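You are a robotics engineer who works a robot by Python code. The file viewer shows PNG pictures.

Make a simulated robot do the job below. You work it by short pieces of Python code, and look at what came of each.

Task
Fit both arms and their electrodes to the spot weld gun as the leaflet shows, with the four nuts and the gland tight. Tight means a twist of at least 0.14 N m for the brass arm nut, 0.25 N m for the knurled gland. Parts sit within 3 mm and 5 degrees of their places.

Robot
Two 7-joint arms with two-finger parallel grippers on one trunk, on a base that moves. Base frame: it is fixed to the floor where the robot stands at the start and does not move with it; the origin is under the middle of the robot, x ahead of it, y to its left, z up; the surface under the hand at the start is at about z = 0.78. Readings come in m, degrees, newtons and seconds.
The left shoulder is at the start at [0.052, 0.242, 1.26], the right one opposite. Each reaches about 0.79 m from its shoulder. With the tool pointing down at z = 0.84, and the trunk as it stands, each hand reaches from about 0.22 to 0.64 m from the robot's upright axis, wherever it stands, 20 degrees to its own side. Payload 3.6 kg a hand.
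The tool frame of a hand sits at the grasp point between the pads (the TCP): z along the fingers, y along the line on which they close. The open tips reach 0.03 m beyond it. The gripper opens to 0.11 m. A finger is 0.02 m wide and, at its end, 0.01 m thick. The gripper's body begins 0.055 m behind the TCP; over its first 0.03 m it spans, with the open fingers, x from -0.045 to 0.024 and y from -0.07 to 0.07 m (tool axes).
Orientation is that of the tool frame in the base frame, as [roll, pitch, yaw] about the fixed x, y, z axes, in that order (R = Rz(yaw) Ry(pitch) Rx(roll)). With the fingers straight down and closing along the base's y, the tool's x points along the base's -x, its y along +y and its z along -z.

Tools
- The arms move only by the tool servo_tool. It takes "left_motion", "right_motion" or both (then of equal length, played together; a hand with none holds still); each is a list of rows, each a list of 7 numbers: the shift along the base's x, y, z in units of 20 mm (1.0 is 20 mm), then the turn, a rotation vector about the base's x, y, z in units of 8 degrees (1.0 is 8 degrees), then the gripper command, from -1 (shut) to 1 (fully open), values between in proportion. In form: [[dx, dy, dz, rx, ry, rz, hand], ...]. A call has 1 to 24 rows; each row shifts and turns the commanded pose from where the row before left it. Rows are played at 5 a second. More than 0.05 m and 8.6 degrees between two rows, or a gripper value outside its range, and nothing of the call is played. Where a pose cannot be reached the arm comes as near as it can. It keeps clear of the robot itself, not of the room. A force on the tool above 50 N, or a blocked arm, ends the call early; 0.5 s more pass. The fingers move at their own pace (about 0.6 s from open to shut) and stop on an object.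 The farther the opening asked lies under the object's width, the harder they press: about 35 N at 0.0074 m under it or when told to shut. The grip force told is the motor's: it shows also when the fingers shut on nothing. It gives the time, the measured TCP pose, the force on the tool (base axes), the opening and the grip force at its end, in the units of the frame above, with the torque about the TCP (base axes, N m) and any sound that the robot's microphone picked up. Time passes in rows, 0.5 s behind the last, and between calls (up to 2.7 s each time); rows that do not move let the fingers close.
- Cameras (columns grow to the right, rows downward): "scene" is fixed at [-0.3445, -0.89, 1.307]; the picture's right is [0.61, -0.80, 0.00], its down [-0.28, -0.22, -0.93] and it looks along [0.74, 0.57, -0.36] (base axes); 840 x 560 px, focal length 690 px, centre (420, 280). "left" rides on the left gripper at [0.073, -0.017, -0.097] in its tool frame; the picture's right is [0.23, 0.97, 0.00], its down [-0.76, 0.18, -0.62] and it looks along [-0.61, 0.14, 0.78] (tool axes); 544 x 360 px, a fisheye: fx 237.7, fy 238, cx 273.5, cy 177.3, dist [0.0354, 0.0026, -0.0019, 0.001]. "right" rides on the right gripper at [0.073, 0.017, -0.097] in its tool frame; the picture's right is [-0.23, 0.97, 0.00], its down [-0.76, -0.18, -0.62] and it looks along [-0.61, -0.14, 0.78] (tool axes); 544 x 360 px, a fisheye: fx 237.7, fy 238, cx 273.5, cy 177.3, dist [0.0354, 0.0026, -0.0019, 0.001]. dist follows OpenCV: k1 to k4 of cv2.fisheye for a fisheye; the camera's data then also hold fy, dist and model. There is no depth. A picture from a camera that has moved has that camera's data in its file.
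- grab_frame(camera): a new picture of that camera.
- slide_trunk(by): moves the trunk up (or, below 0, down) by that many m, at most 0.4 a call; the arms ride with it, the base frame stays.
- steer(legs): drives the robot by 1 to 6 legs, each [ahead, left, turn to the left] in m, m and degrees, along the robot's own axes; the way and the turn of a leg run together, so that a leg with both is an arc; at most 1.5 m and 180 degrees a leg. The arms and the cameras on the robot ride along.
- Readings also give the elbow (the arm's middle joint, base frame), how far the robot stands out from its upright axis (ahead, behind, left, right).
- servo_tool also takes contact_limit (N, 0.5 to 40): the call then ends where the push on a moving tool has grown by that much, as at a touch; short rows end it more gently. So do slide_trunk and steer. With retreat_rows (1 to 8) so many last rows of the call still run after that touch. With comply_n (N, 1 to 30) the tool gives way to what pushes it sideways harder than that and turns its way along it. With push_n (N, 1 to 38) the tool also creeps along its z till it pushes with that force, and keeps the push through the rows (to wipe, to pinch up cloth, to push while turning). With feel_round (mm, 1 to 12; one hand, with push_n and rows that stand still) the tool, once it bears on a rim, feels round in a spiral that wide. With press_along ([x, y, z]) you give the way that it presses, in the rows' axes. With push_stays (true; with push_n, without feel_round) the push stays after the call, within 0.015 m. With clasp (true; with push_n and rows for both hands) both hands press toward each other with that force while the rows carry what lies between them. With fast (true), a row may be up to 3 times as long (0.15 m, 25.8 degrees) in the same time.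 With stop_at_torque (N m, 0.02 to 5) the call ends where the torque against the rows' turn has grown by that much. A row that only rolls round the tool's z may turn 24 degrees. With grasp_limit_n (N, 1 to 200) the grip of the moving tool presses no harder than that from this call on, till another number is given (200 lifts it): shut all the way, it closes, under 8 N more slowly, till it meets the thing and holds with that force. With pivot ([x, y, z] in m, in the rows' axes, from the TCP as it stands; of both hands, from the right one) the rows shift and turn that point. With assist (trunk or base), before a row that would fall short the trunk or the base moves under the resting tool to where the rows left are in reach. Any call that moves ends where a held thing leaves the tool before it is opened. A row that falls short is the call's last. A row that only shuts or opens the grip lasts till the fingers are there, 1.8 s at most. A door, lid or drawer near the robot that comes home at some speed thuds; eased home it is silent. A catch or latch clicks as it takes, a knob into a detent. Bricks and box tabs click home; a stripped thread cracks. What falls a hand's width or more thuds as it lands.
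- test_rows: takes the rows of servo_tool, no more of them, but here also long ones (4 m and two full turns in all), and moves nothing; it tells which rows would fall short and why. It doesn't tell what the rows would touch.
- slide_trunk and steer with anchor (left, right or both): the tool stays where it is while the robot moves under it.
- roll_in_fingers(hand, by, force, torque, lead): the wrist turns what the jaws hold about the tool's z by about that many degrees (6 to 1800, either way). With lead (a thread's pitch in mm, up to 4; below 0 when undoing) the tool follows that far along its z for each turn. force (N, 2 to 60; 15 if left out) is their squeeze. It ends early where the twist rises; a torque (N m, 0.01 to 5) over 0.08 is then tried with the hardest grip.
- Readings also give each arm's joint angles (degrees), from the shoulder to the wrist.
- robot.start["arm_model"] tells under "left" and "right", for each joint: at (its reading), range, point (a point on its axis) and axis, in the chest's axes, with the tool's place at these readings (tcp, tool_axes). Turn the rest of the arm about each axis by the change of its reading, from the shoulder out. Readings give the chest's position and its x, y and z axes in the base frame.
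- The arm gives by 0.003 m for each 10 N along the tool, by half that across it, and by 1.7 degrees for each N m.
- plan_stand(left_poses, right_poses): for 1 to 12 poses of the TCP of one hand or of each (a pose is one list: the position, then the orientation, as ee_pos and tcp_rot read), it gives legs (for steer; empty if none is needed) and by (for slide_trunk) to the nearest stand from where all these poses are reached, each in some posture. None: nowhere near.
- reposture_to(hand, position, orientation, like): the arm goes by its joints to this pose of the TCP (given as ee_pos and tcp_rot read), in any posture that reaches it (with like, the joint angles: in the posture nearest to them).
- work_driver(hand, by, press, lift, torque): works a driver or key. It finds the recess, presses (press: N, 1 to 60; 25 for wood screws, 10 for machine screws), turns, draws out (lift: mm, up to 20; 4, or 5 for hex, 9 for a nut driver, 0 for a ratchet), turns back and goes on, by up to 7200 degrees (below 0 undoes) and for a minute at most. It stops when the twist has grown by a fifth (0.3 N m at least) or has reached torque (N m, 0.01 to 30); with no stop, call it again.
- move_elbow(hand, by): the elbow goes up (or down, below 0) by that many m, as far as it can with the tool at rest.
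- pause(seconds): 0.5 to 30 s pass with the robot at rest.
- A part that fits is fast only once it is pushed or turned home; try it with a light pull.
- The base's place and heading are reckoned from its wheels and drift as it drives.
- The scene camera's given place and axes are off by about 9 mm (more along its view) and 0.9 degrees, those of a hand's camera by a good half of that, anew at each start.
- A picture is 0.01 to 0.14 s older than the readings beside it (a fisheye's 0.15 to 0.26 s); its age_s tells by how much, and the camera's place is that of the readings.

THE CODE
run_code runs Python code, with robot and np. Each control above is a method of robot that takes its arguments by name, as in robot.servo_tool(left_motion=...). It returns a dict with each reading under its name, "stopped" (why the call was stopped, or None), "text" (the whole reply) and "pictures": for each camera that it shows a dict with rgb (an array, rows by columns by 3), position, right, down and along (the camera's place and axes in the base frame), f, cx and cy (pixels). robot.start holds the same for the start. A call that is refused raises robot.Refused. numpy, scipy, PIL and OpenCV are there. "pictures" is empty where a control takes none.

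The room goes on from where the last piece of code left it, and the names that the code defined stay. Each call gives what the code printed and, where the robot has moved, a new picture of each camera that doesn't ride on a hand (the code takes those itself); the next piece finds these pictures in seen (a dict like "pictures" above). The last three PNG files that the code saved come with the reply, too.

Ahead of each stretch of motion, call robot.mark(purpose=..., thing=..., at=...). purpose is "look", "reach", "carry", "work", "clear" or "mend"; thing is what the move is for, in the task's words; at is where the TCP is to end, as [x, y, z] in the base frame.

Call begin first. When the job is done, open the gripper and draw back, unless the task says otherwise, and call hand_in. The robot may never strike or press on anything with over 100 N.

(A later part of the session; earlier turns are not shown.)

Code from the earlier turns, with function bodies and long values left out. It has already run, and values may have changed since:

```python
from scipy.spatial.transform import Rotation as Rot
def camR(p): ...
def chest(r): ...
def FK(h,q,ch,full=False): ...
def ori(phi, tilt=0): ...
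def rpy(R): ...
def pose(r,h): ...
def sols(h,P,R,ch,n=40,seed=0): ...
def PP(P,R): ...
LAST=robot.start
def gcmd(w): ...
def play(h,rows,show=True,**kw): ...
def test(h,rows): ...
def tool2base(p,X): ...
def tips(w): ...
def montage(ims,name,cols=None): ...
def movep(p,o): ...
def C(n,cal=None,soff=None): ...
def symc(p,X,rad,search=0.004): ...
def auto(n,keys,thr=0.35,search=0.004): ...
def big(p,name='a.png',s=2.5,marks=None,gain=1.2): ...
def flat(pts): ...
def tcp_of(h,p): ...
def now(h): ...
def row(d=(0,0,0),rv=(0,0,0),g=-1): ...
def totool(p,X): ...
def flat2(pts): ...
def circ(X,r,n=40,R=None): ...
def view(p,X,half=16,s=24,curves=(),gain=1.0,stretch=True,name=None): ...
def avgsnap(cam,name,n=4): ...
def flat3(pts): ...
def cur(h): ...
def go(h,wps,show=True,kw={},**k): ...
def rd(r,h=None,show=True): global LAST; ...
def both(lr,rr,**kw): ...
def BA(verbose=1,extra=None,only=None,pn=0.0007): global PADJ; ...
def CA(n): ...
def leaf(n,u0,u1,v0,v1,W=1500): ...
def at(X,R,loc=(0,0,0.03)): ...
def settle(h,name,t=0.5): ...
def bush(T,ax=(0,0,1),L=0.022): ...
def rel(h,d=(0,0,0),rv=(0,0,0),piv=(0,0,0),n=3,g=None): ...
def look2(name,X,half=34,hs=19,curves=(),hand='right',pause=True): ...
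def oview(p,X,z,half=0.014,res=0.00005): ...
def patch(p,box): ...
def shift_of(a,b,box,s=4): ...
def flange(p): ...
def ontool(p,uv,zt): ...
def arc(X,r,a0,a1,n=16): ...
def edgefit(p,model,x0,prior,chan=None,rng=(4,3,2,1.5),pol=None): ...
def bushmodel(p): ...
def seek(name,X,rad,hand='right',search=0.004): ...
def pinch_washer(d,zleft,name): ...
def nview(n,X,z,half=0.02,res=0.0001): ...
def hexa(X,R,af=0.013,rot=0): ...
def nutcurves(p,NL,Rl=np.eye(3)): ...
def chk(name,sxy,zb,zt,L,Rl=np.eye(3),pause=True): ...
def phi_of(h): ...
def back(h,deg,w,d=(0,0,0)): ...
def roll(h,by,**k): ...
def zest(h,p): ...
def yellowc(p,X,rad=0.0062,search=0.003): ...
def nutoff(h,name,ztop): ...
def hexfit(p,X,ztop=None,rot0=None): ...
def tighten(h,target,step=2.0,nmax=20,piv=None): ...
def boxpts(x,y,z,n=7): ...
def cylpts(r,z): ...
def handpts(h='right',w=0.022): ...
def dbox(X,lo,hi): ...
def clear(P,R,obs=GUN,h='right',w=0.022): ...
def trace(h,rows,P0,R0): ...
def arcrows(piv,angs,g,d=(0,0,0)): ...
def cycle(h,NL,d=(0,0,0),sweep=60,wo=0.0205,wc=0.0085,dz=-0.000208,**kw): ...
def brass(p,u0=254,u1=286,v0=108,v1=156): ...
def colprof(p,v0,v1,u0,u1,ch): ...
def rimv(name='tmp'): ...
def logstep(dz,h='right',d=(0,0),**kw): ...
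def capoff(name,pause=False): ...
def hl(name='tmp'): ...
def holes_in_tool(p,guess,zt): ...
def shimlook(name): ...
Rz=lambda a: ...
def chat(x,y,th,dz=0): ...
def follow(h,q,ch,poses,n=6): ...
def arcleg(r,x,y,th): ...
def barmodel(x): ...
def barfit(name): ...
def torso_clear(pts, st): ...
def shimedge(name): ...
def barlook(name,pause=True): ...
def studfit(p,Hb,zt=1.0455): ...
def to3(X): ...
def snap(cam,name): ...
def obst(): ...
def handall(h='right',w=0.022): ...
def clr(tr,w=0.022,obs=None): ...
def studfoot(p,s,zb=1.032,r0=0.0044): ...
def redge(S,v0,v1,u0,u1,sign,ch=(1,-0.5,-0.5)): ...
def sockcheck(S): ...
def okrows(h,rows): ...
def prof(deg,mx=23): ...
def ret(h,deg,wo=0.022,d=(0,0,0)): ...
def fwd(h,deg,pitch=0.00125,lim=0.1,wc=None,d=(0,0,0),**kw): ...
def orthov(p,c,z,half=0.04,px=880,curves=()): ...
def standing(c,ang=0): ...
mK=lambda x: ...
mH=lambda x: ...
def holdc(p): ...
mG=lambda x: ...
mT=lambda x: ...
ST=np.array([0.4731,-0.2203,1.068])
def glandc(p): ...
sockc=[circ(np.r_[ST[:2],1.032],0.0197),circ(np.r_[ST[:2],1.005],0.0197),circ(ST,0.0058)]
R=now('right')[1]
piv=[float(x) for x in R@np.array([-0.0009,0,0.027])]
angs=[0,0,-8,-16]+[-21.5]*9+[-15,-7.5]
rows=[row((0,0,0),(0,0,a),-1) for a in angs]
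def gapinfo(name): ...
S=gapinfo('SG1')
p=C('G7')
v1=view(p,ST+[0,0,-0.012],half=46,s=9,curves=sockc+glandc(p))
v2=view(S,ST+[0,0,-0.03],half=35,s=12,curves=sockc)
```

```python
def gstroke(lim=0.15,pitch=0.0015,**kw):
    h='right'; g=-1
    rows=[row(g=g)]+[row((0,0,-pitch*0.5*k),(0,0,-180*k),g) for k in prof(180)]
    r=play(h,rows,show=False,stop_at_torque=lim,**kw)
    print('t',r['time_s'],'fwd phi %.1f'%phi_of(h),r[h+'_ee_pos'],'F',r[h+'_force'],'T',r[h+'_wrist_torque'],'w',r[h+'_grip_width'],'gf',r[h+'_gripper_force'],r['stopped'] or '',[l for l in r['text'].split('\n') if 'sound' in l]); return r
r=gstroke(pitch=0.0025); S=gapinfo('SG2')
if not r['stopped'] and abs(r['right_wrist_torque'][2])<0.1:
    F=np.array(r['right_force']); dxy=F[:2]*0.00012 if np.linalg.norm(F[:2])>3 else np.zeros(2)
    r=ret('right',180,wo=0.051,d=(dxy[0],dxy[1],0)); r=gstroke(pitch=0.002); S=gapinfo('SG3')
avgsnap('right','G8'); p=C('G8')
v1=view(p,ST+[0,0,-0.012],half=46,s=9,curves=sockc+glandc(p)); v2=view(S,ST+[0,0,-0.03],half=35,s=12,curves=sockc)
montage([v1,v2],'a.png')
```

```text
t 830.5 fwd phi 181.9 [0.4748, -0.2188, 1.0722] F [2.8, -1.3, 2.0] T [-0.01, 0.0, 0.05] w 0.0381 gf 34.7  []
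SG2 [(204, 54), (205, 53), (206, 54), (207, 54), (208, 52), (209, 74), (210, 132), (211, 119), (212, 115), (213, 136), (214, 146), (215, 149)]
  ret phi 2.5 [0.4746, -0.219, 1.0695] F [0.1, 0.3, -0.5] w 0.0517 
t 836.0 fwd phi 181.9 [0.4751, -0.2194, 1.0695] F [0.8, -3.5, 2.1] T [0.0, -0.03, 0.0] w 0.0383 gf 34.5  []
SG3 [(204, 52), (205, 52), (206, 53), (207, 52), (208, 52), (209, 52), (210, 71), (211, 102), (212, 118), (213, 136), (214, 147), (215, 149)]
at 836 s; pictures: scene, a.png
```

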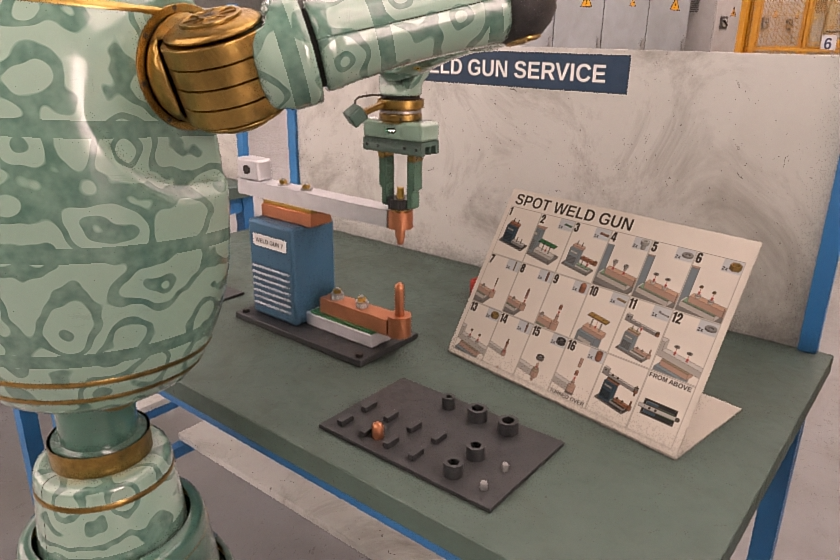

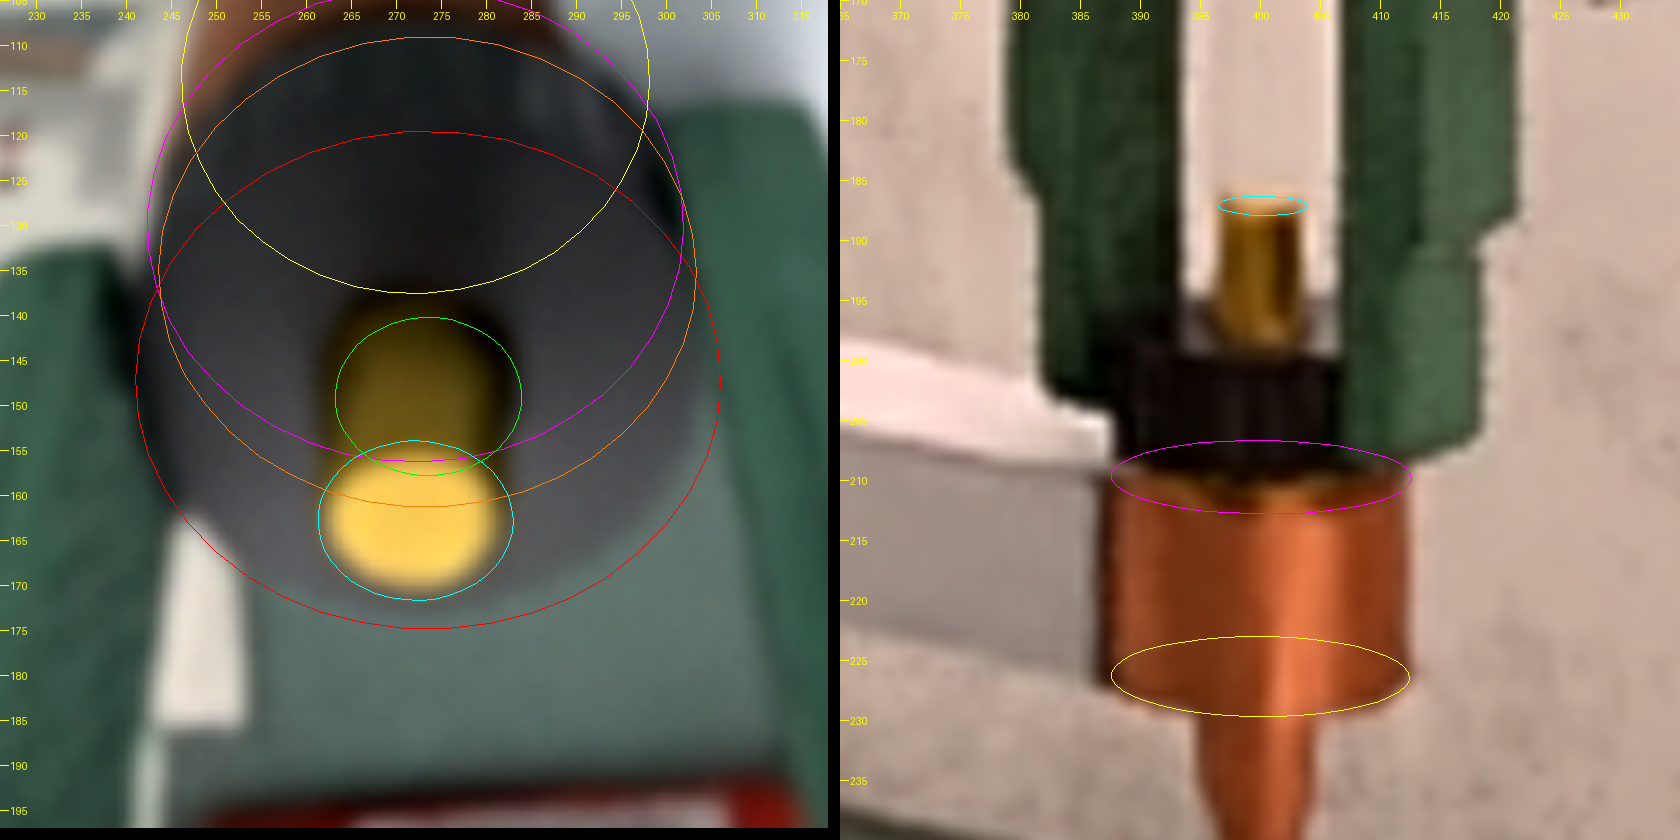

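```python
for i in range(6):
    F=np.array(LAST['right_force']); dxy=F[:2]*0.00012 if np.linalg.norm(F[:2])>3 else np.zeros(2); z=LAST['right_ee_pos'][2]
    r=ret('right',180,wo=0.051,d=(dxy[0],dxy[1],float(np.clip(1.0695-z,0,0.001)))); r=gstroke(lim=0.12,pitch=0.0015,grasp_limit_n=22); S=gapinfo('SG4')
    if r['stopped'] or abs(r['right_wrist_torque'][2])>0.1 or np.linalg.norm(r['right_force'])>9: break
avgsnap('right','G9'); p=C('G9')
v1=view(p,ST+[0,0,-0.012],half=46,s=9,curves=sockc); v2=view(S,ST+[0,0,-0.03],half=35,s=12,curves=sockc)
montage([v1,v2],'a.png')
```

```text
ret phi 2.4 [0.4739, -0.2205, 1.069] F [0.5, 0.0, -0.3] w 0.0516 
t 842.2 fwd phi 182.0 [0.4748, -0.2191, 1.0688] F [-1.6, 0.2, -0.2] T [0.0, 0.01, -0.06] w 0.0384 gf 20.8  []
SG4 [(204, 52), (205, 53), (206, 54), (207, 53), (208, 53), (209, 54), (210, 60), (211, 88), (212, 106), (213, 138), (214, 148), (215, 149)]
  ret phi 2.0 [0.473, -0.2193, 1.0704] F [0.6, 1.1, -0.2] w 0.0513 
t 848.5 fwd phi 182.0 [0.4739, -0.2188, 1.0699] F [-1.9, 1.2, 1.3] T [0.07, 0.0, 0.04] w 0.0385 gf 20.7  []
SG4 [(204, 53), (205, 54), (206, 54), (207, 53), (208, 52), (209, 50), (210, 50), (211, 61), (212, 93), (213, 139), (214, 148), (215, 149)]
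  ret phi 2.2 [0.4751, -0.2207, 1.0699] F [0.3, 0.8, 0.2] w 0.0516 
t 854.1 fwd phi 221.0 [0.4757, -0.2179, 1.0688] F [1.1, 1.8, 0.3] T [-0.04, -0.07, -0.2] w 0.0385 gf 20.9 stopped in row 10 (right hand): the torque grew by the amount asked; the commanded pose is now the measured one []
SG4 [(204, 51), (205, 51), (206, 50), (207, 49), (208, 49), (209, 47), (210, 43), (211, 51), (212, 84), (213, 136), (214, 147), (215, 150)]
at 854 s; pictures: scene, a.png
```

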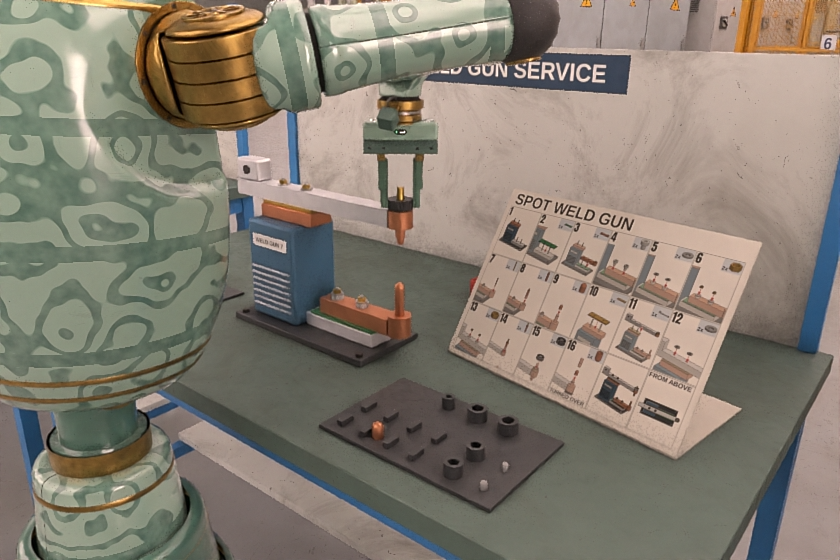

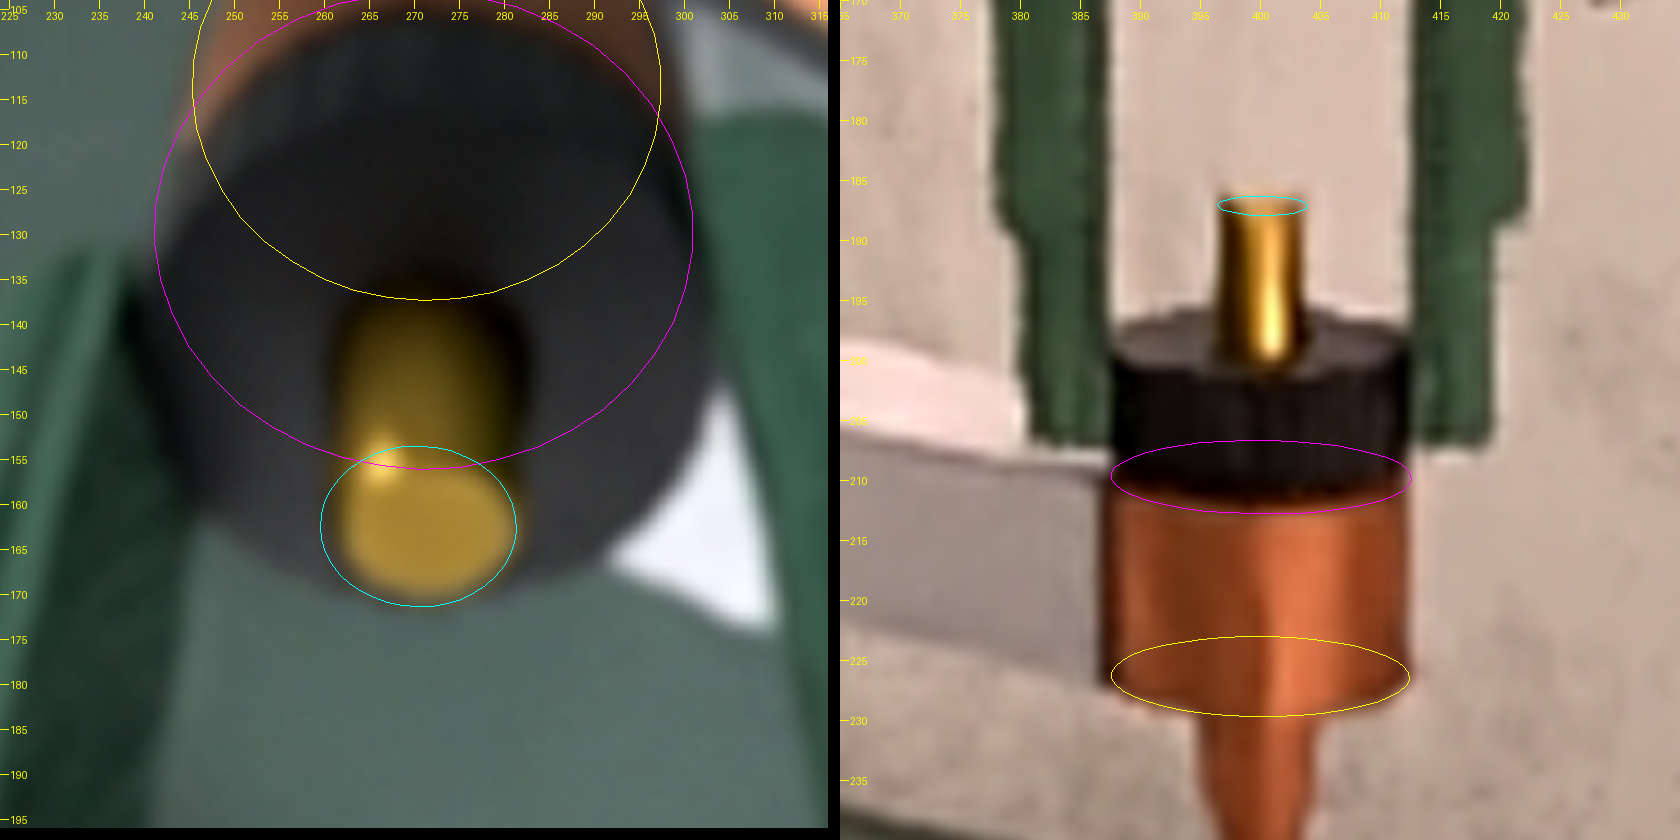

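```python
r=play('right',[row(g=-1)]*2,grasp_limit_n=200)
out=tighten('right',0.36,step=2.0,nmax=16)
r=robot.pause(seconds=0.5); rd(r,'right')
```

```text
t=854.6 right P [ 0.4757 -0.2179  1.0688] rpy [-179.8, -0.1, -138.8] F [0.7, 2.0, 0.7] T [0.09, -0.14, -0.14] w 0.0384 gf 34.8 q [108, 43, -107, 112, 125, -95, 60] el [ 0.36 -0.48  1.31]
  | right joints allow a turn about the tool's z of: [130.0, -270.0]
[(np.float64(220.4), 0.37, 0.0384)]
t=855.8 right P [ 0.4756 -0.2179  1.0688] rpy [-179.8, 0.0, -139.7] F [1.7, 1.9, 1.1] T [-0.04, -0.12, 0.14] w 0.0384 gf 34.8 q [109, 43, -107, 112, 125, -95, 60] el [ 0.36 -0.48  1.31]
at 856 s; pictures: scene
```

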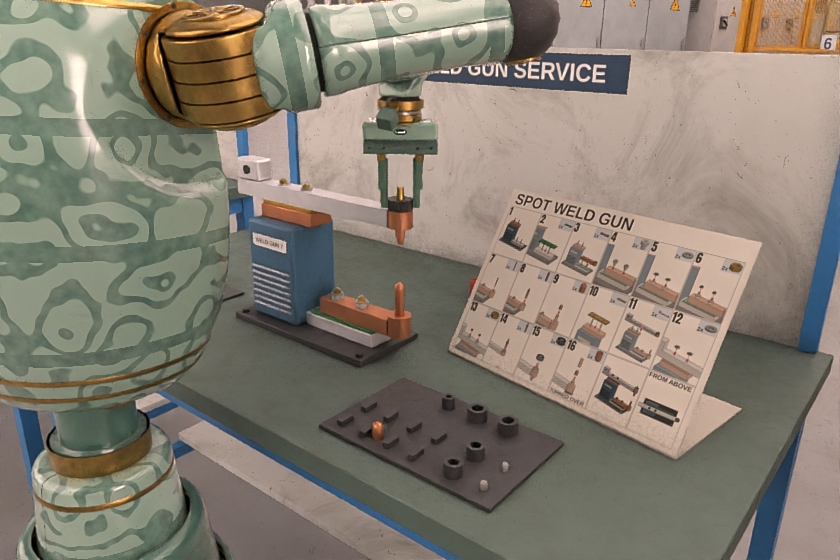

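```python
out=tighten('right',0.45,step=1.2,nmax=8)
r=robot.pause(seconds=0.5); rd(r,'right')
```

```text
[(np.float64(219.0), 0.4, 0.0384), (np.float64(217.8), 0.44, 0.0384), (np.float64(217.1), 0.44, 0.0384), (np.float64(215.8), 0.48, 0.0384)]
t=858.4 right P [ 0.4754 -0.2181  1.0688] rpy [-179.8, 0.0, -144.3] F [-3.1, 1.8, -0.2] T [-0.1, 0.02, 0.41] w 0.0384 gf 34.3 q [109, 43, -108, 112, 125, -94, 64] el [ 0.36 -0.48  1.31]
at 858 s; pictures: scene
```

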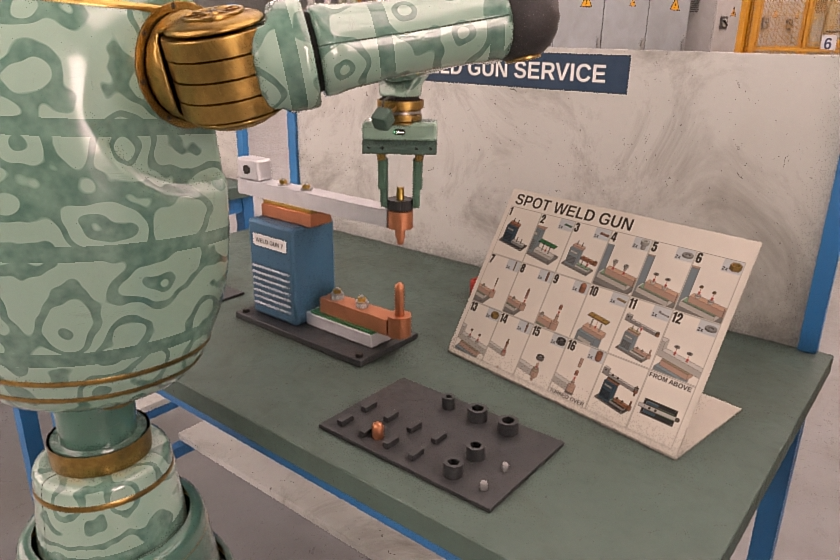

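```python
CP=np.array([0.2565,-0.3605,0.7845])
def capc(c): return [circ(c,0.008),circ(c+[0,0,0.013],0.008),circ(c+[0,0,0.0205],0.003)]
avgsnap('scene','S11'); S=C('S11')
ims=[view(C(n),CP+[0,0,0.01],half=30,s=9,curves=capc(CP)) for n in('R0','N4a','N4d')]+[view(S,CP+[0,0,0.01],half=18,s=15,curves=capc(CP)),view(S,np.array([0.473,-0.22,0.895]),half=18,s=15),view(S,np.array([0.473,-0.22,0.985]),half=18,s=15,curves=[circ(np.array([0.4735,-0.2200,0.976]),0.006),circ(np.array([0.4735,-0.2200,0.986]),0.008)])]
montage(ims,'a.png',cols=3)
orthov(C('R0'),np.array([0.27,-0.41,0]),0.7845,half=0.11,px=1000).save('b.png')
```

```text
at 858 s; pictures: a.png, b.png
```

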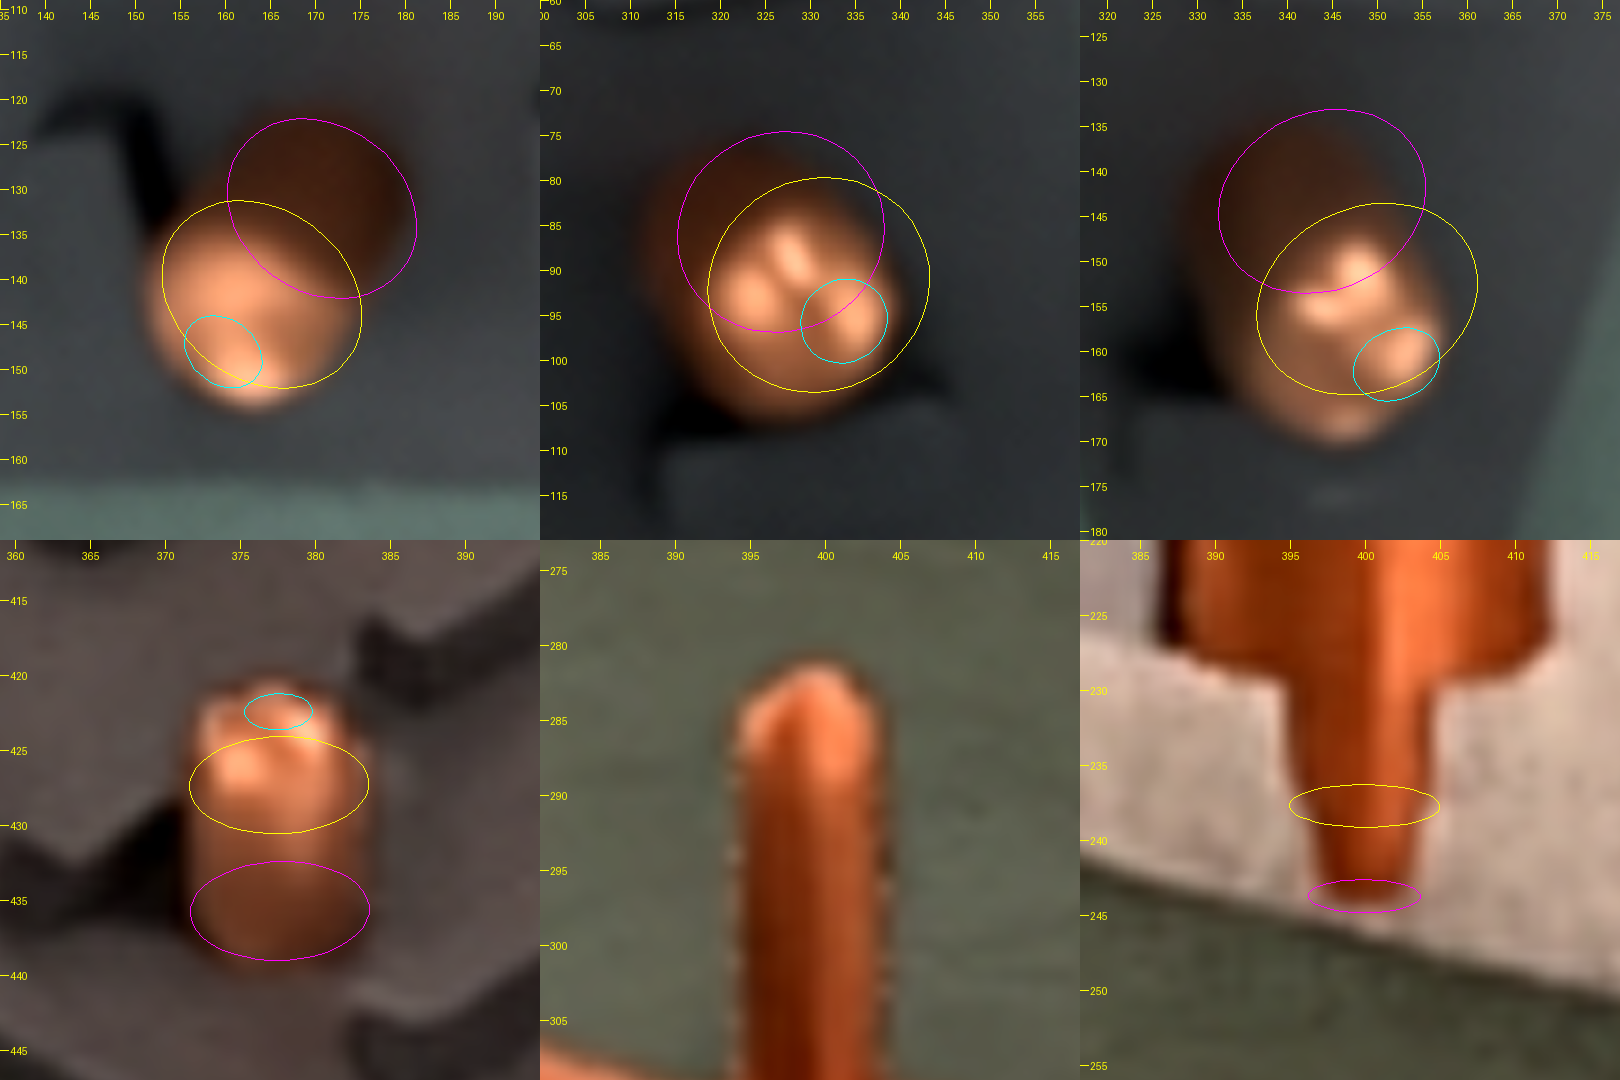

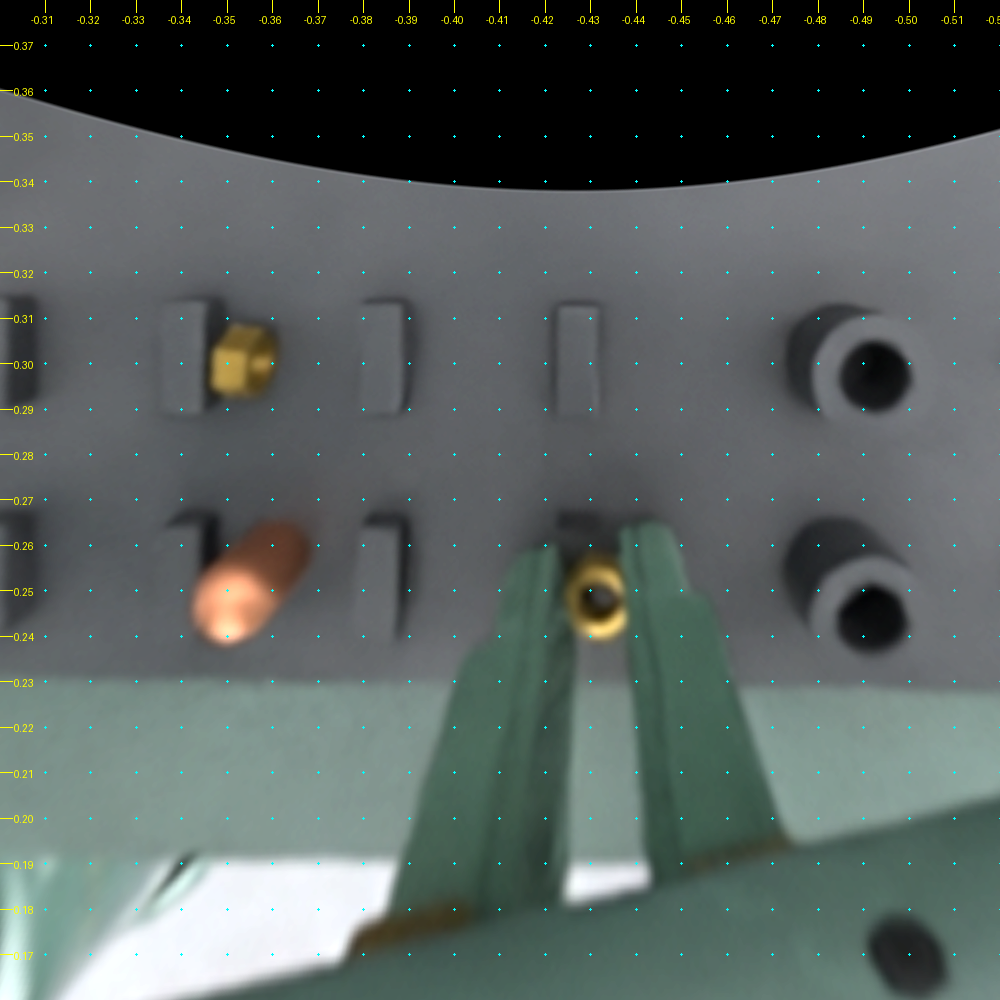

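```python
CP=np.array([0.258,-0.3605,0.7845])
trayobs=[((0.2445,y-0.0047,0.78),(0.269,y+0.0047,0.7912)) for y in(-0.3025,-0.3445,-0.386,-0.428)]+[((0.2905,y-0.0047,0.78),(0.315,y+0.0047,0.7912)) for y in(-0.3025,-0.3445,-0.386,-0.428)]
trayobs+=[((x-0.013,-0.498,0.78),(x+0.013,-0.471,0.802)) for x in(0.254,0.301)]+[((0.245,-0.545,0.78),(0.31,-0.525,0.80)),((0.365,-0.503,0.78),(0.395,-0.385,0.803))]
floorobs=[((0.229,-0.57,0.77),(0.41,-0.27,0.7845)),((0.186,-1.0,0.74),(0.9,0.8,0.78))]
def fingers(w,n=9):
    f=lambda s:np.array([[a,s*(w/2+b),c] for a in np.linspace(-0.01,0.01,5) for b in np.linspace(0,0.01,5) for c in np.linspace(-0.02,0.03,26)])
    return np.concatenate([f(1),f(-1)])
def pickpose(psi,al,ahead=0.004,h=0.0018):
    R=ori(psi,-(90-al)); u=np.array([np.cos(np.radians(psi)),np.sin(np.radians(psi)),0])
    corner=CP+u*ahead+[0,0,h]
    return corner-R@np.array([-0.01,0,0.03]),R
for al in(20,25,30,35):
    for psi in(30,45,60,70,80,90,100,115):
        P,R=pickpose(psi,al)
        Fp=np.concatenate([fingers(0.016),fingers(0.025)])@R.T+P; Hp=handpts('right',0.025)@R.T+P; Hb=handpts('right',0.025); Hb=Hb[Hb[:,2]<-0.05]@R.T+P
        print(al,psi,'fingers %.4f'%min(dbox(Fp,*b).min() for b in trayobs),'body %.4f'%min(dbox(Hb,*b).min() for b in trayobs+floorobs),end=' | ')
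    print()
```

```text
20 30 fingers -0.0042 body 0.0025 | 20 45 fingers -0.0039 body 0.0025 | 20 60 fingers -0.0003 body -0.0020 | 20 70 fingers 0.0006 body -0.0020 | 20 80 fingers 0.0031 body -0.0056 | 20 90 fingers 0.0040 body -0.0052 | 20 100 fingers 0.0031 body -0.0056 | 20 115 fingers 0.0002 body -0.0052 | 
25 30 fingers -0.0041 body 0.0105 | 25 45 fingers -0.0039 body 0.0105 | 25 60 fingers -0.0004 body 0.0060 | 25 70 fingers 0.0003 body 0.0020 | 25 80 fingers 0.0027 body 0.0003 | 25 90 fingers 0.0052 body 0.0003 | 25 100 fingers 0.0031 body 0.0003 | 25 115 fingers 0.0000 body -0.0007 | 
30 30 fingers -0.0041 body 0.0185 | 30 45 fingers -0.0039 body 0.0185 | 30 60 fingers -0.0006 body 0.0140 | 30 70 fingers -0.0001 body 0.0106 | 30 80 fingers 0.0023 body 0.0098 | 30 90 fingers 0.0044 body 0.0105 | 30 100 fingers 0.0027 body 0.0098 | 30 115 fingers -0.0002 body 0.0073 | 
35 30 fingers -0.0041 body 0.0264 | 35 45 fingers -0.0039 body 0.0260 | 35 60 fingers -0.0008 body 0.0219 | 35 70 fingers -0.0005 body 0.0173 | 35 80 fingers 0.0019 body 0.0167 | 35 90 fingers 0.0036 body 0.0182 | 35 100 fingers 0.0024 body 0.0167 | 35 115 fingers -0.0004 body 0.0152 |
at 858 s; pictures: none, as the robot has not moved
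```

```python
ch=chest(LAST); qn=np.array(LAST['right_joint angles'])
AX=np.array([0.4735,-0.2200]); ZN=0.976
def insR(psi,al):
    R1=ori(psi,-(90-al)); u=np.array([np.cos(np.radians(psi)),np.sin(np.radians(psi)),0]); return Rot.from_rotvec(np.pi*u).as_matrix()@R1
def dcyl(X,c,r,z0,z1):
    d=np.stack([np.hypot(X[:,0]-c[0],X[:,1]-c[1])-r,np.maximum(z0-X[:,2],X[:,2]-z1)],1); return np.linalg.norm(np.maximum(d,0),axis=1)+np.minimum(d.max(1),0)
lf0=to3(np.array([0.54,-0.273,0.78])); lf1=to3(np.array([0.472,-0.689,0.78])); lu=(lf1-lf0)/np.linalg.norm(lf1-lf0); ln=np.array([-lu[1],lu[0],0]); print(lf0,lf1,ln)
def dleaf(X):
    s=(X-lf0)@lu; n=(X-lf0)@ln; z=X[:,2]-0.78; d=(z*0.25-n)*0.97
    return np.hypot(np.maximum(d,0),np.hypot(np.maximum(np.maximum(-s,s-0.42),0),np.maximum(z-0.26,0)))+np.minimum(d,0)*((s>0)&(s<0.42)&(z<0.26))
gunobs=obst()[:3]+[((0.451,-0.22,0.79),(0.495,-0.03,0.868)),((0.405,-0.22,0.78),(0.545,0.14,0.797)),((0.432,-0.17,0.79),(0.52,-0.02,0.835))]
def clrall(X):
    d={'gun':min(dbox(X,*b).min() for b in gunobs),'lsock':dcyl(X,AX,0.02,0.825,0.868).min(),'lel':dcyl(X,AX,0.008,0.86,0.909).min(),'usock':dcyl(X,AX,0.02,1.005,1.07).min(),'tray':min(dbox(X,*b).min() for b in trayobs+floorobs),'leaf':dleaf(X).min()}
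    return {k:round(float(v),3) for k,v in d.items()}
al=30
P1,R1=pickpose(90,al); CL=R1.T@(CP-P1); print('rim in tool',CL)
s1=sols('right',P1,R1,ch,n=40)
for q,e in s1[:40]:
    if q[2]<0 and q[4]>-60: print('pick',q.round(),e.round(2))
for psi in(-30,-10,10,30,45,60,75):
    R2=insR(psi,al); P2=np.r_[AX,ZN-0.008]-R2@CL
    print(psi,P2.round(3),clrall(handall('right',0.016)@R2.T+P2))
    s2=[(q,e) for q,e in sols('right',P2,R2,ch,n=25) if q[2]<0]
    for q,e in s2[:5]: print('    ',q.round(),e.round(2))
```

```text
[ 0.53521305 -0.27777438  0.78      ] [ 0.46325447 -0.69310793  0.78      ] [ 0.98532102 -0.17071171  0.        ]
rim in tool [-0.01355885 -0.          0.0274359 ]
pick [  24.   78.  -88.   94.  -23.   52. -166.] [ 0.16 -0.6   1.17]
pick [-18.  71. -34.  94. 162. -58.  61.] [ 0.1  -0.6   1.14]
pick [  36.   77. -102.   94.  -18.   51. -170.] [ 0.17 -0.6   1.17]
pick [-18.  71. -34.  94. 162. -58.  61.] [ 0.1  -0.6   1.14]
pick [-25.  66. -21.  94. 154. -63.  68.] [ 0.08 -0.59  1.13]
-30 [ 0.459 -0.212  0.943] {'gun': -0.012, 'lsock': 0.017, 'lel': 0.026, 'usock': 0.039, 'tray': -0.002, 'leaf': 0.105}
     [ -6. -21.  -4.  79.  -3.  76. -67.] [ 0.06 -0.2   0.97]
     [   4.    5.  -39.   79.  -89. -101.  142.] [ 0.12 -0.32  0.95]
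     [  3.   4. -37.  79. -92. -98. 142.] [ 0.11 -0.31  0.95]
     [  15.   14.  -59.   79.   36.  121. -116.] [ 0.17 -0.35  0.96]
     [  21.   17.  -69.   79.  -46. -132.  153.] [ 0.2  -0.37  0.97]
-10 [ 0.457 -0.217  0.943] {'gun': -0.002, 'lsock': 0.017, 'lel': 0.026, 'usock': 0.039, 'tray': -0.002, 'leaf': 0.1}
     [  46.   27. -112.   88.    1. -162. -170.] [ 0.29 -0.41  1.04]
     [  -6.    7.  -28.   88. -116.  -72.  151.] [ 0.07 -0.34  0.95]
     [  1.  17. -42.  88. -96. -85. 147.] [ 0.11 -0.38  0.96]
     [ -9.  -1. -18.  88.  12.  65. -58.] [ 0.05 -0.3   0.95]
     [  28.   29.  -84.   88.  -47. -124.  158.] [ 0.22 -0.43  1.  ]
10 [ 0.457 -0.223  0.943] {'gun': 0.006, 'lsock': 0.017, 'lel': 0.026, 'usock': 0.039, 'tray': -0.002, 'leaf': 0.097}
     [  56.   32. -127.   92.  -15. -147. -169.] [ 0.32 -0.43  1.07]
     [ -6.  20. -31.  92.  23.  63. -49.] [ 0.08 -0.4   0.96]
     [-13.  -6.  -1.  92. -26.  54.  -9.] [ 0.03 -0.28  0.96]
     [  38.   38. -100.   92.  -52. -117.  168.] [ 0.25 -0.47  1.04]
     [  2.  29. -46.  92.  35.  75. -62.] [ 0.12 -0.44  0.98]
30 [ 0.459 -0.228  0.943] {'gun': 0.006, 'lsock': 0.017, 'lel': 0.026, 'usock': 0.039, 'tray': -0.007, 'leaf': 0.097}
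     [  59.   38. -130.   90.  -44. -125. -169.] [ 0.31 -0.47  1.09]
     [  -3.   30.  -32.   90. -136.  -61. -170.] [ 0.1  -0.45  0.98]
     [  -8.   18.  -16.   90. -161.  -57. -154.] [ 0.07 -0.4   0.96]
     [  9.  40. -54.  90.  29.  72. -40.] [ 0.15 -0.49  1.01]
     [  -4.   28.  -30.   90. -139.  -60. -168.] [ 0.1  -0.44  0.98]
45 [ 0.461 -0.232  0.943] {'gun': 0.014, 'lsock': 0.017, 'lel': 0.026, 'usock': 0.039, 'tray': -0.007, 'leaf': 0.076}
     [   9.   40.  -47.   85. -131.  -70. -156.] [ 0.15 -0.49  1.01]
     [   3.   36.  -36.   85. -143.  -67. -150.] [ 0.13 -0.47  1.  ]
     [  -2.   27.  -22.   85. -161.  -65. -138.] [ 0.1  -0.44  0.98]
     [ 16.  44. -59.  85.  18.  75. -23.] [ 0.18 -0.5   1.03]
     [   4.   36.  -37.   85. -142.  -67. -150.] [ 0.13 -0.48  1.  ]
60 [ 0.465 -0.235  0.943] {'gun': 0.021, 'lsock': 0.017, 'lel': 0.026, 'usock': 0.039, 'tray': -0.007, 'leaf': 0.057}
     [  17.   43.  -53.   77. -137.  -80. -136.] [ 0.19 -0.5   1.02]
     [  11.   38.  -41.   77. -149.  -77. -129.] [ 0.16 -0.48  1.01]
     [   6.   33.  -29.   77. -161.  -77. -121.] [ 0.15 -0.46  0.99]
     [ 23.  45. -63.  77.   4.  82.  -7.] [ 0.2  -0.5   1.04]
     [  13.   40.  -44.   77. -145.  -78. -131.] [ 0.17 -0.49  1.01]
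75 [ 0.469 -0.236  0.943] {'gun': 0.028, 'lsock': 0.017, 'lel': 0.026, 'usock': 0.039, 'tray': -0.011, 'leaf': 0.039}
     [  24.   40.  -54.   67. -144.  -94. -114.] [ 0.21 -0.48  1.03]
     [  20.   37.  -45.   67. -152.  -93. -109.] [ 0.2  -0.47  1.01]
     [  16.   33.  -33.   67. -161.  -94. -103.] [ 0.19 -0.46  1.  ]
     [ 30.  42. -65.  67. -12.  95.   5.] [ 0.23 -0.49  1.04]
     [  22.   39.  -49.   67. -148.  -93. -111.] [ 0.21 -0.48  1.02]
at 858 s; pictures: none, as the robot has not moved
```

```python
SC=C('S11')['position']
def segd(a,b,c,d):
    t=np.linspace(0,1,40)[:,None]; A=a+t*(b-a); B=c+t*(d-c); return np.linalg.norm(A[:,None]-B[None],axis=2).min()
def los(q):
    P,R,pts,ax=FK('right',q,ch,True); X=np.r_[AX,0.975]
    return round(float(min(segd(SC,X,pts[1],pts[3]),segd(SC,X,pts[3],pts[5]))),3)
al=25
for psi in(60,65,70,75):
    P1,R1=pickpose(psi,al,0.003,0.002)
    Fp=np.concatenate([fingers(0.016),fingers(0.023)])@R1.T+P1; Hb=handpts('right',0.025); Hb=Hb[Hb[:,2]<-0.05]@R1.T+P1
    print(psi,'fingers %.4f'%min(dbox(Fp,*b).min() for b in trayobs),'body %.4f'%min(dbox(Hb,*b).min() for b in trayobs+floorobs))
P1,R1=pickpose(66,al,0.003,0.002); CL=R1.T@(CP-P1); print('rim in tool',CL)
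for q,e in sorted([s for s in sols('right',P1,R1,ch,n=60) if s[0][2]<30],key=lambda s:(s[0][5]>0,s[0][2])): print('pick',q.round(),e.round(2))
for psi in(15,30,45,60):
    R2=insR(psi,al); P2=np.r_[AX,ZN-0.006]-R2@CL
    print(psi,P2.round(3),clrall(handall('right',0.016)@R2.T+P2))
    s2=sorted([(q,e) for q,e in sols('right',P2,R2,ch,n=40) if q[2]<0 and q[5]>0],key=lambda s:s[0][2])
    for q,e in s2[::max(1,len(s2)//6)]: print('    ',q.round(),e.round(2),los(q))
```

```text
60 fingers -0.0002 body 0.0062
65 fingers -0.0002 body 0.0062
70 fingers 0.0009 body 0.0024
75 fingers 0.0024 body 0.0005
rim in tool [-0.01308047  0.          0.02812631]
pick [  58.   72. -145.   97. -111.  -63.    1.] [ 0.2  -0.59  1.17]
pick [  25.   78. -103.   97. -130.  -53.    9.] [ 0.15 -0.6   1.17]
pick [ -13.   76.  -58.   97. -147.  -48.   19.] [ 0.11 -0.61  1.16]
pick [ -28.   72.  -38.   97. -159.  -46.   27.] [ 0.09 -0.6   1.15]
pick [ -28.   72.  -37.   97. -160.  -46.   28.] [ 0.08 -0.6   1.15]
pick [ -30.   71.  -35.   97. -162.  -46.   29.] [ 0.08 -0.6   1.15]
pick [ -30.   71.  -35.   97. -162.  -46.   29.] [ 0.08 -0.6   1.15]
pick [ -30.   71.  -35.   97. -162.  -46.   29.] [ 0.08 -0.6   1.15]
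pick [-42.  37.  11.  97. 140. -68.  82.] [-0.04 -0.51  1.07]
pick [  58.   72. -145.   97.   35.   63.  147.] [ 0.2  -0.59  1.17]
pick [ 17.  78. -93.  97.  19.  52. 163.] [ 0.14 -0.6   1.17]
pick [ 15.  78. -91.  97.  19.  52. 164.] [ 0.14 -0.6   1.17]
pick [ -3.  77. -70.  97.  12.  49. 170.] [ 0.12 -0.61  1.16]
pick [ -3.  77. -69.  97.  12.  49. 170.] [ 0.12 -0.61  1.16]
pick [ -34.   69.  -28.   97.  -12.   46. -170.] [ 0.07 -0.6   1.15]
pick [ -34.   69.  -28.   97.  -12.   46. -170.] [ 0.07 -0.6   1.15]
pick [ -35.   69.  -27.   97.  -13.   46. -169.] [ 0.07 -0.6   1.15]
pick [ -35.   69.  -27.   97.  -13.   46. -169.] [ 0.07 -0.6   1.15]
pick [ -37.   66.  -22.   97.  -18.   46. -165.] [ 0.05 -0.6   1.14]
pick [ -44.   45.    4.   97.  -62.   59. -140.] [-0.02 -0.54  1.09]
pick [ -35.   18.   27.   97. -107.   93. -136.] [-0.06 -0.43  1.02]
pick [ -34.   17.   28.   97. -108.   94. -137.] [-0.06 -0.43  1.02]
pick [ -33.   16.   29.   97. -111.   96. -137.] [-0.06 -0.42  1.01]
15 [ 0.454 -0.225  0.946] {'gun': 0.014, 'lsock': 0.028, 'lel': 0.03, 'usock': 0.037, 'tray': 0.012, 'leaf': 0.099}
     [  66.   30. -142.   98.   47.  156. -111.] [ 0.35 -0.42  1.1 ] 0.031
     [  56.   38. -125.   98.   55.  130.  -95.] [ 0.31 -0.46  1.08] 0.047
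     [  50.   40. -116.   98.   56.  121.  -91.] [ 0.29 -0.47  1.07] 0.046
     [  40.   43. -102.   98.   56.  109.  -85.] [ 0.25 -0.49  1.05] 0.025
     [ 29.  44. -88.  98.  54.  98. -79.] [ 0.22 -0.49  1.04] 0.012
     [ 27.  44. -84.  98.  54.  95. -78.] [ 0.21 -0.49  1.03] 0.013
     [  2.  35. -48.  98.  43.  68. -60.] [ 0.12 -0.47  0.99] 0.078
     [-11.  20. -24.  98.  21.  50. -37.] [ 0.05 -0.41  0.97] 0.14
30 [ 0.456 -0.23   0.946] {'gun': 0.017, 'lsock': 0.028, 'lel': 0.03, 'usock': 0.037, 'tray': 0.008, 'leaf': 0.098}
     [  69.   35. -145.   96.   52.  134.  -84.] [ 0.34 -0.45  1.12] 0.051
     [  61.   41. -132.   96.   54.  119.  -76.] [ 0.31 -0.48  1.1 ] 0.061
     [  49.   47. -113.   96.   53.  103.  -68.] [ 0.27 -0.5   1.08] 0.055
     [  49.   47. -113.   96.   53.  103.  -68.] [ 0.27 -0.5   1.08] 0.054
     [ 34.  49. -92.  96.  49.  89. -60.] [ 0.23 -0.51  1.06] 0.027
     [  9.  44. -56.  96.  37.  67. -43.] [ 0.15 -0.5   1.02] 0.036
     [  8.  43. -54.  96.  36.  66. -42.] [ 0.15 -0.5   1.02] 0.04
     [ -6.  31. -30.  96.  15.  52. -21.] [ 0.09 -0.46  0.99] 0.097
45 [ 0.459 -0.234  0.946] {'gun': 0.025, 'lsock': 0.028, 'lel': 0.03, 'usock': 0.037, 'tray': 0.013, 'leaf': 0.082}
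     [  70.   39. -145.   91.   48.  120.  -63.] [ 0.34 -0.47  1.13] 0.075
     [  65.   43. -136.   91.   48.  112.  -58.] [ 0.32 -0.49  1.12] 0.079
     [  54.   49. -116.   91.   44.   97.  -49.] [ 0.28 -0.51  1.1 ] 0.07
     [  46.   51. -106.   91.   42.   90.  -44.] [ 0.26 -0.52  1.09] 0.058
     [ 40.  52. -96.  91.  39.  85. -40.] [ 0.24 -0.52  1.08] 0.045
     [ 15.  48. -59.  91.  24.  67. -23.] [ 0.17 -0.52  1.04] 0.012
     [  9.  45. -49.  91.  17.  63. -16.] [ 0.15 -0.51  1.03] 0.03
     [  1.  39. -36.  91.   5.  58.  -5.] [ 0.12 -0.49  1.01] 0.059
60 [ 0.464 -0.237  0.946] {'gun': 0.033, 'lsock': 0.028, 'lel': 0.03, 'usock': 0.037, 'tray': -0.004, 'leaf': 0.061}
     [  69.   43. -138.   83.   37.  110.  -42.] [ 0.32 -0.49  1.13] 0.097
     [  57.   49. -117.   83.   31.   96.  -31.] [ 0.29 -0.51  1.11] 0.079
     [  49.   51. -104.   83.   27.   89.  -25.] [ 0.26 -0.52  1.1 ] 0.064
     [  46.   51. -100.   83.   25.   87.  -23.] [ 0.26 -0.52  1.09] 0.059
     [ 44.  52. -97.  83.  24.  86. -21.] [ 0.25 -0.52  1.09] 0.055
     [ 23.  49. -64.  83.   8.  75.  -5.] [ 0.2  -0.52  1.05] 0.014
     [ 14.  45. -48.  83.  -3.  71.   5.] [ 0.17 -0.51  1.03] 0.023
     [ 10.  43. -41.  83.  -9.  70.  10.] [ 0.16 -0.5   1.02] 0.034
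at 858 s; pictures: none, as the robot has not moved
```

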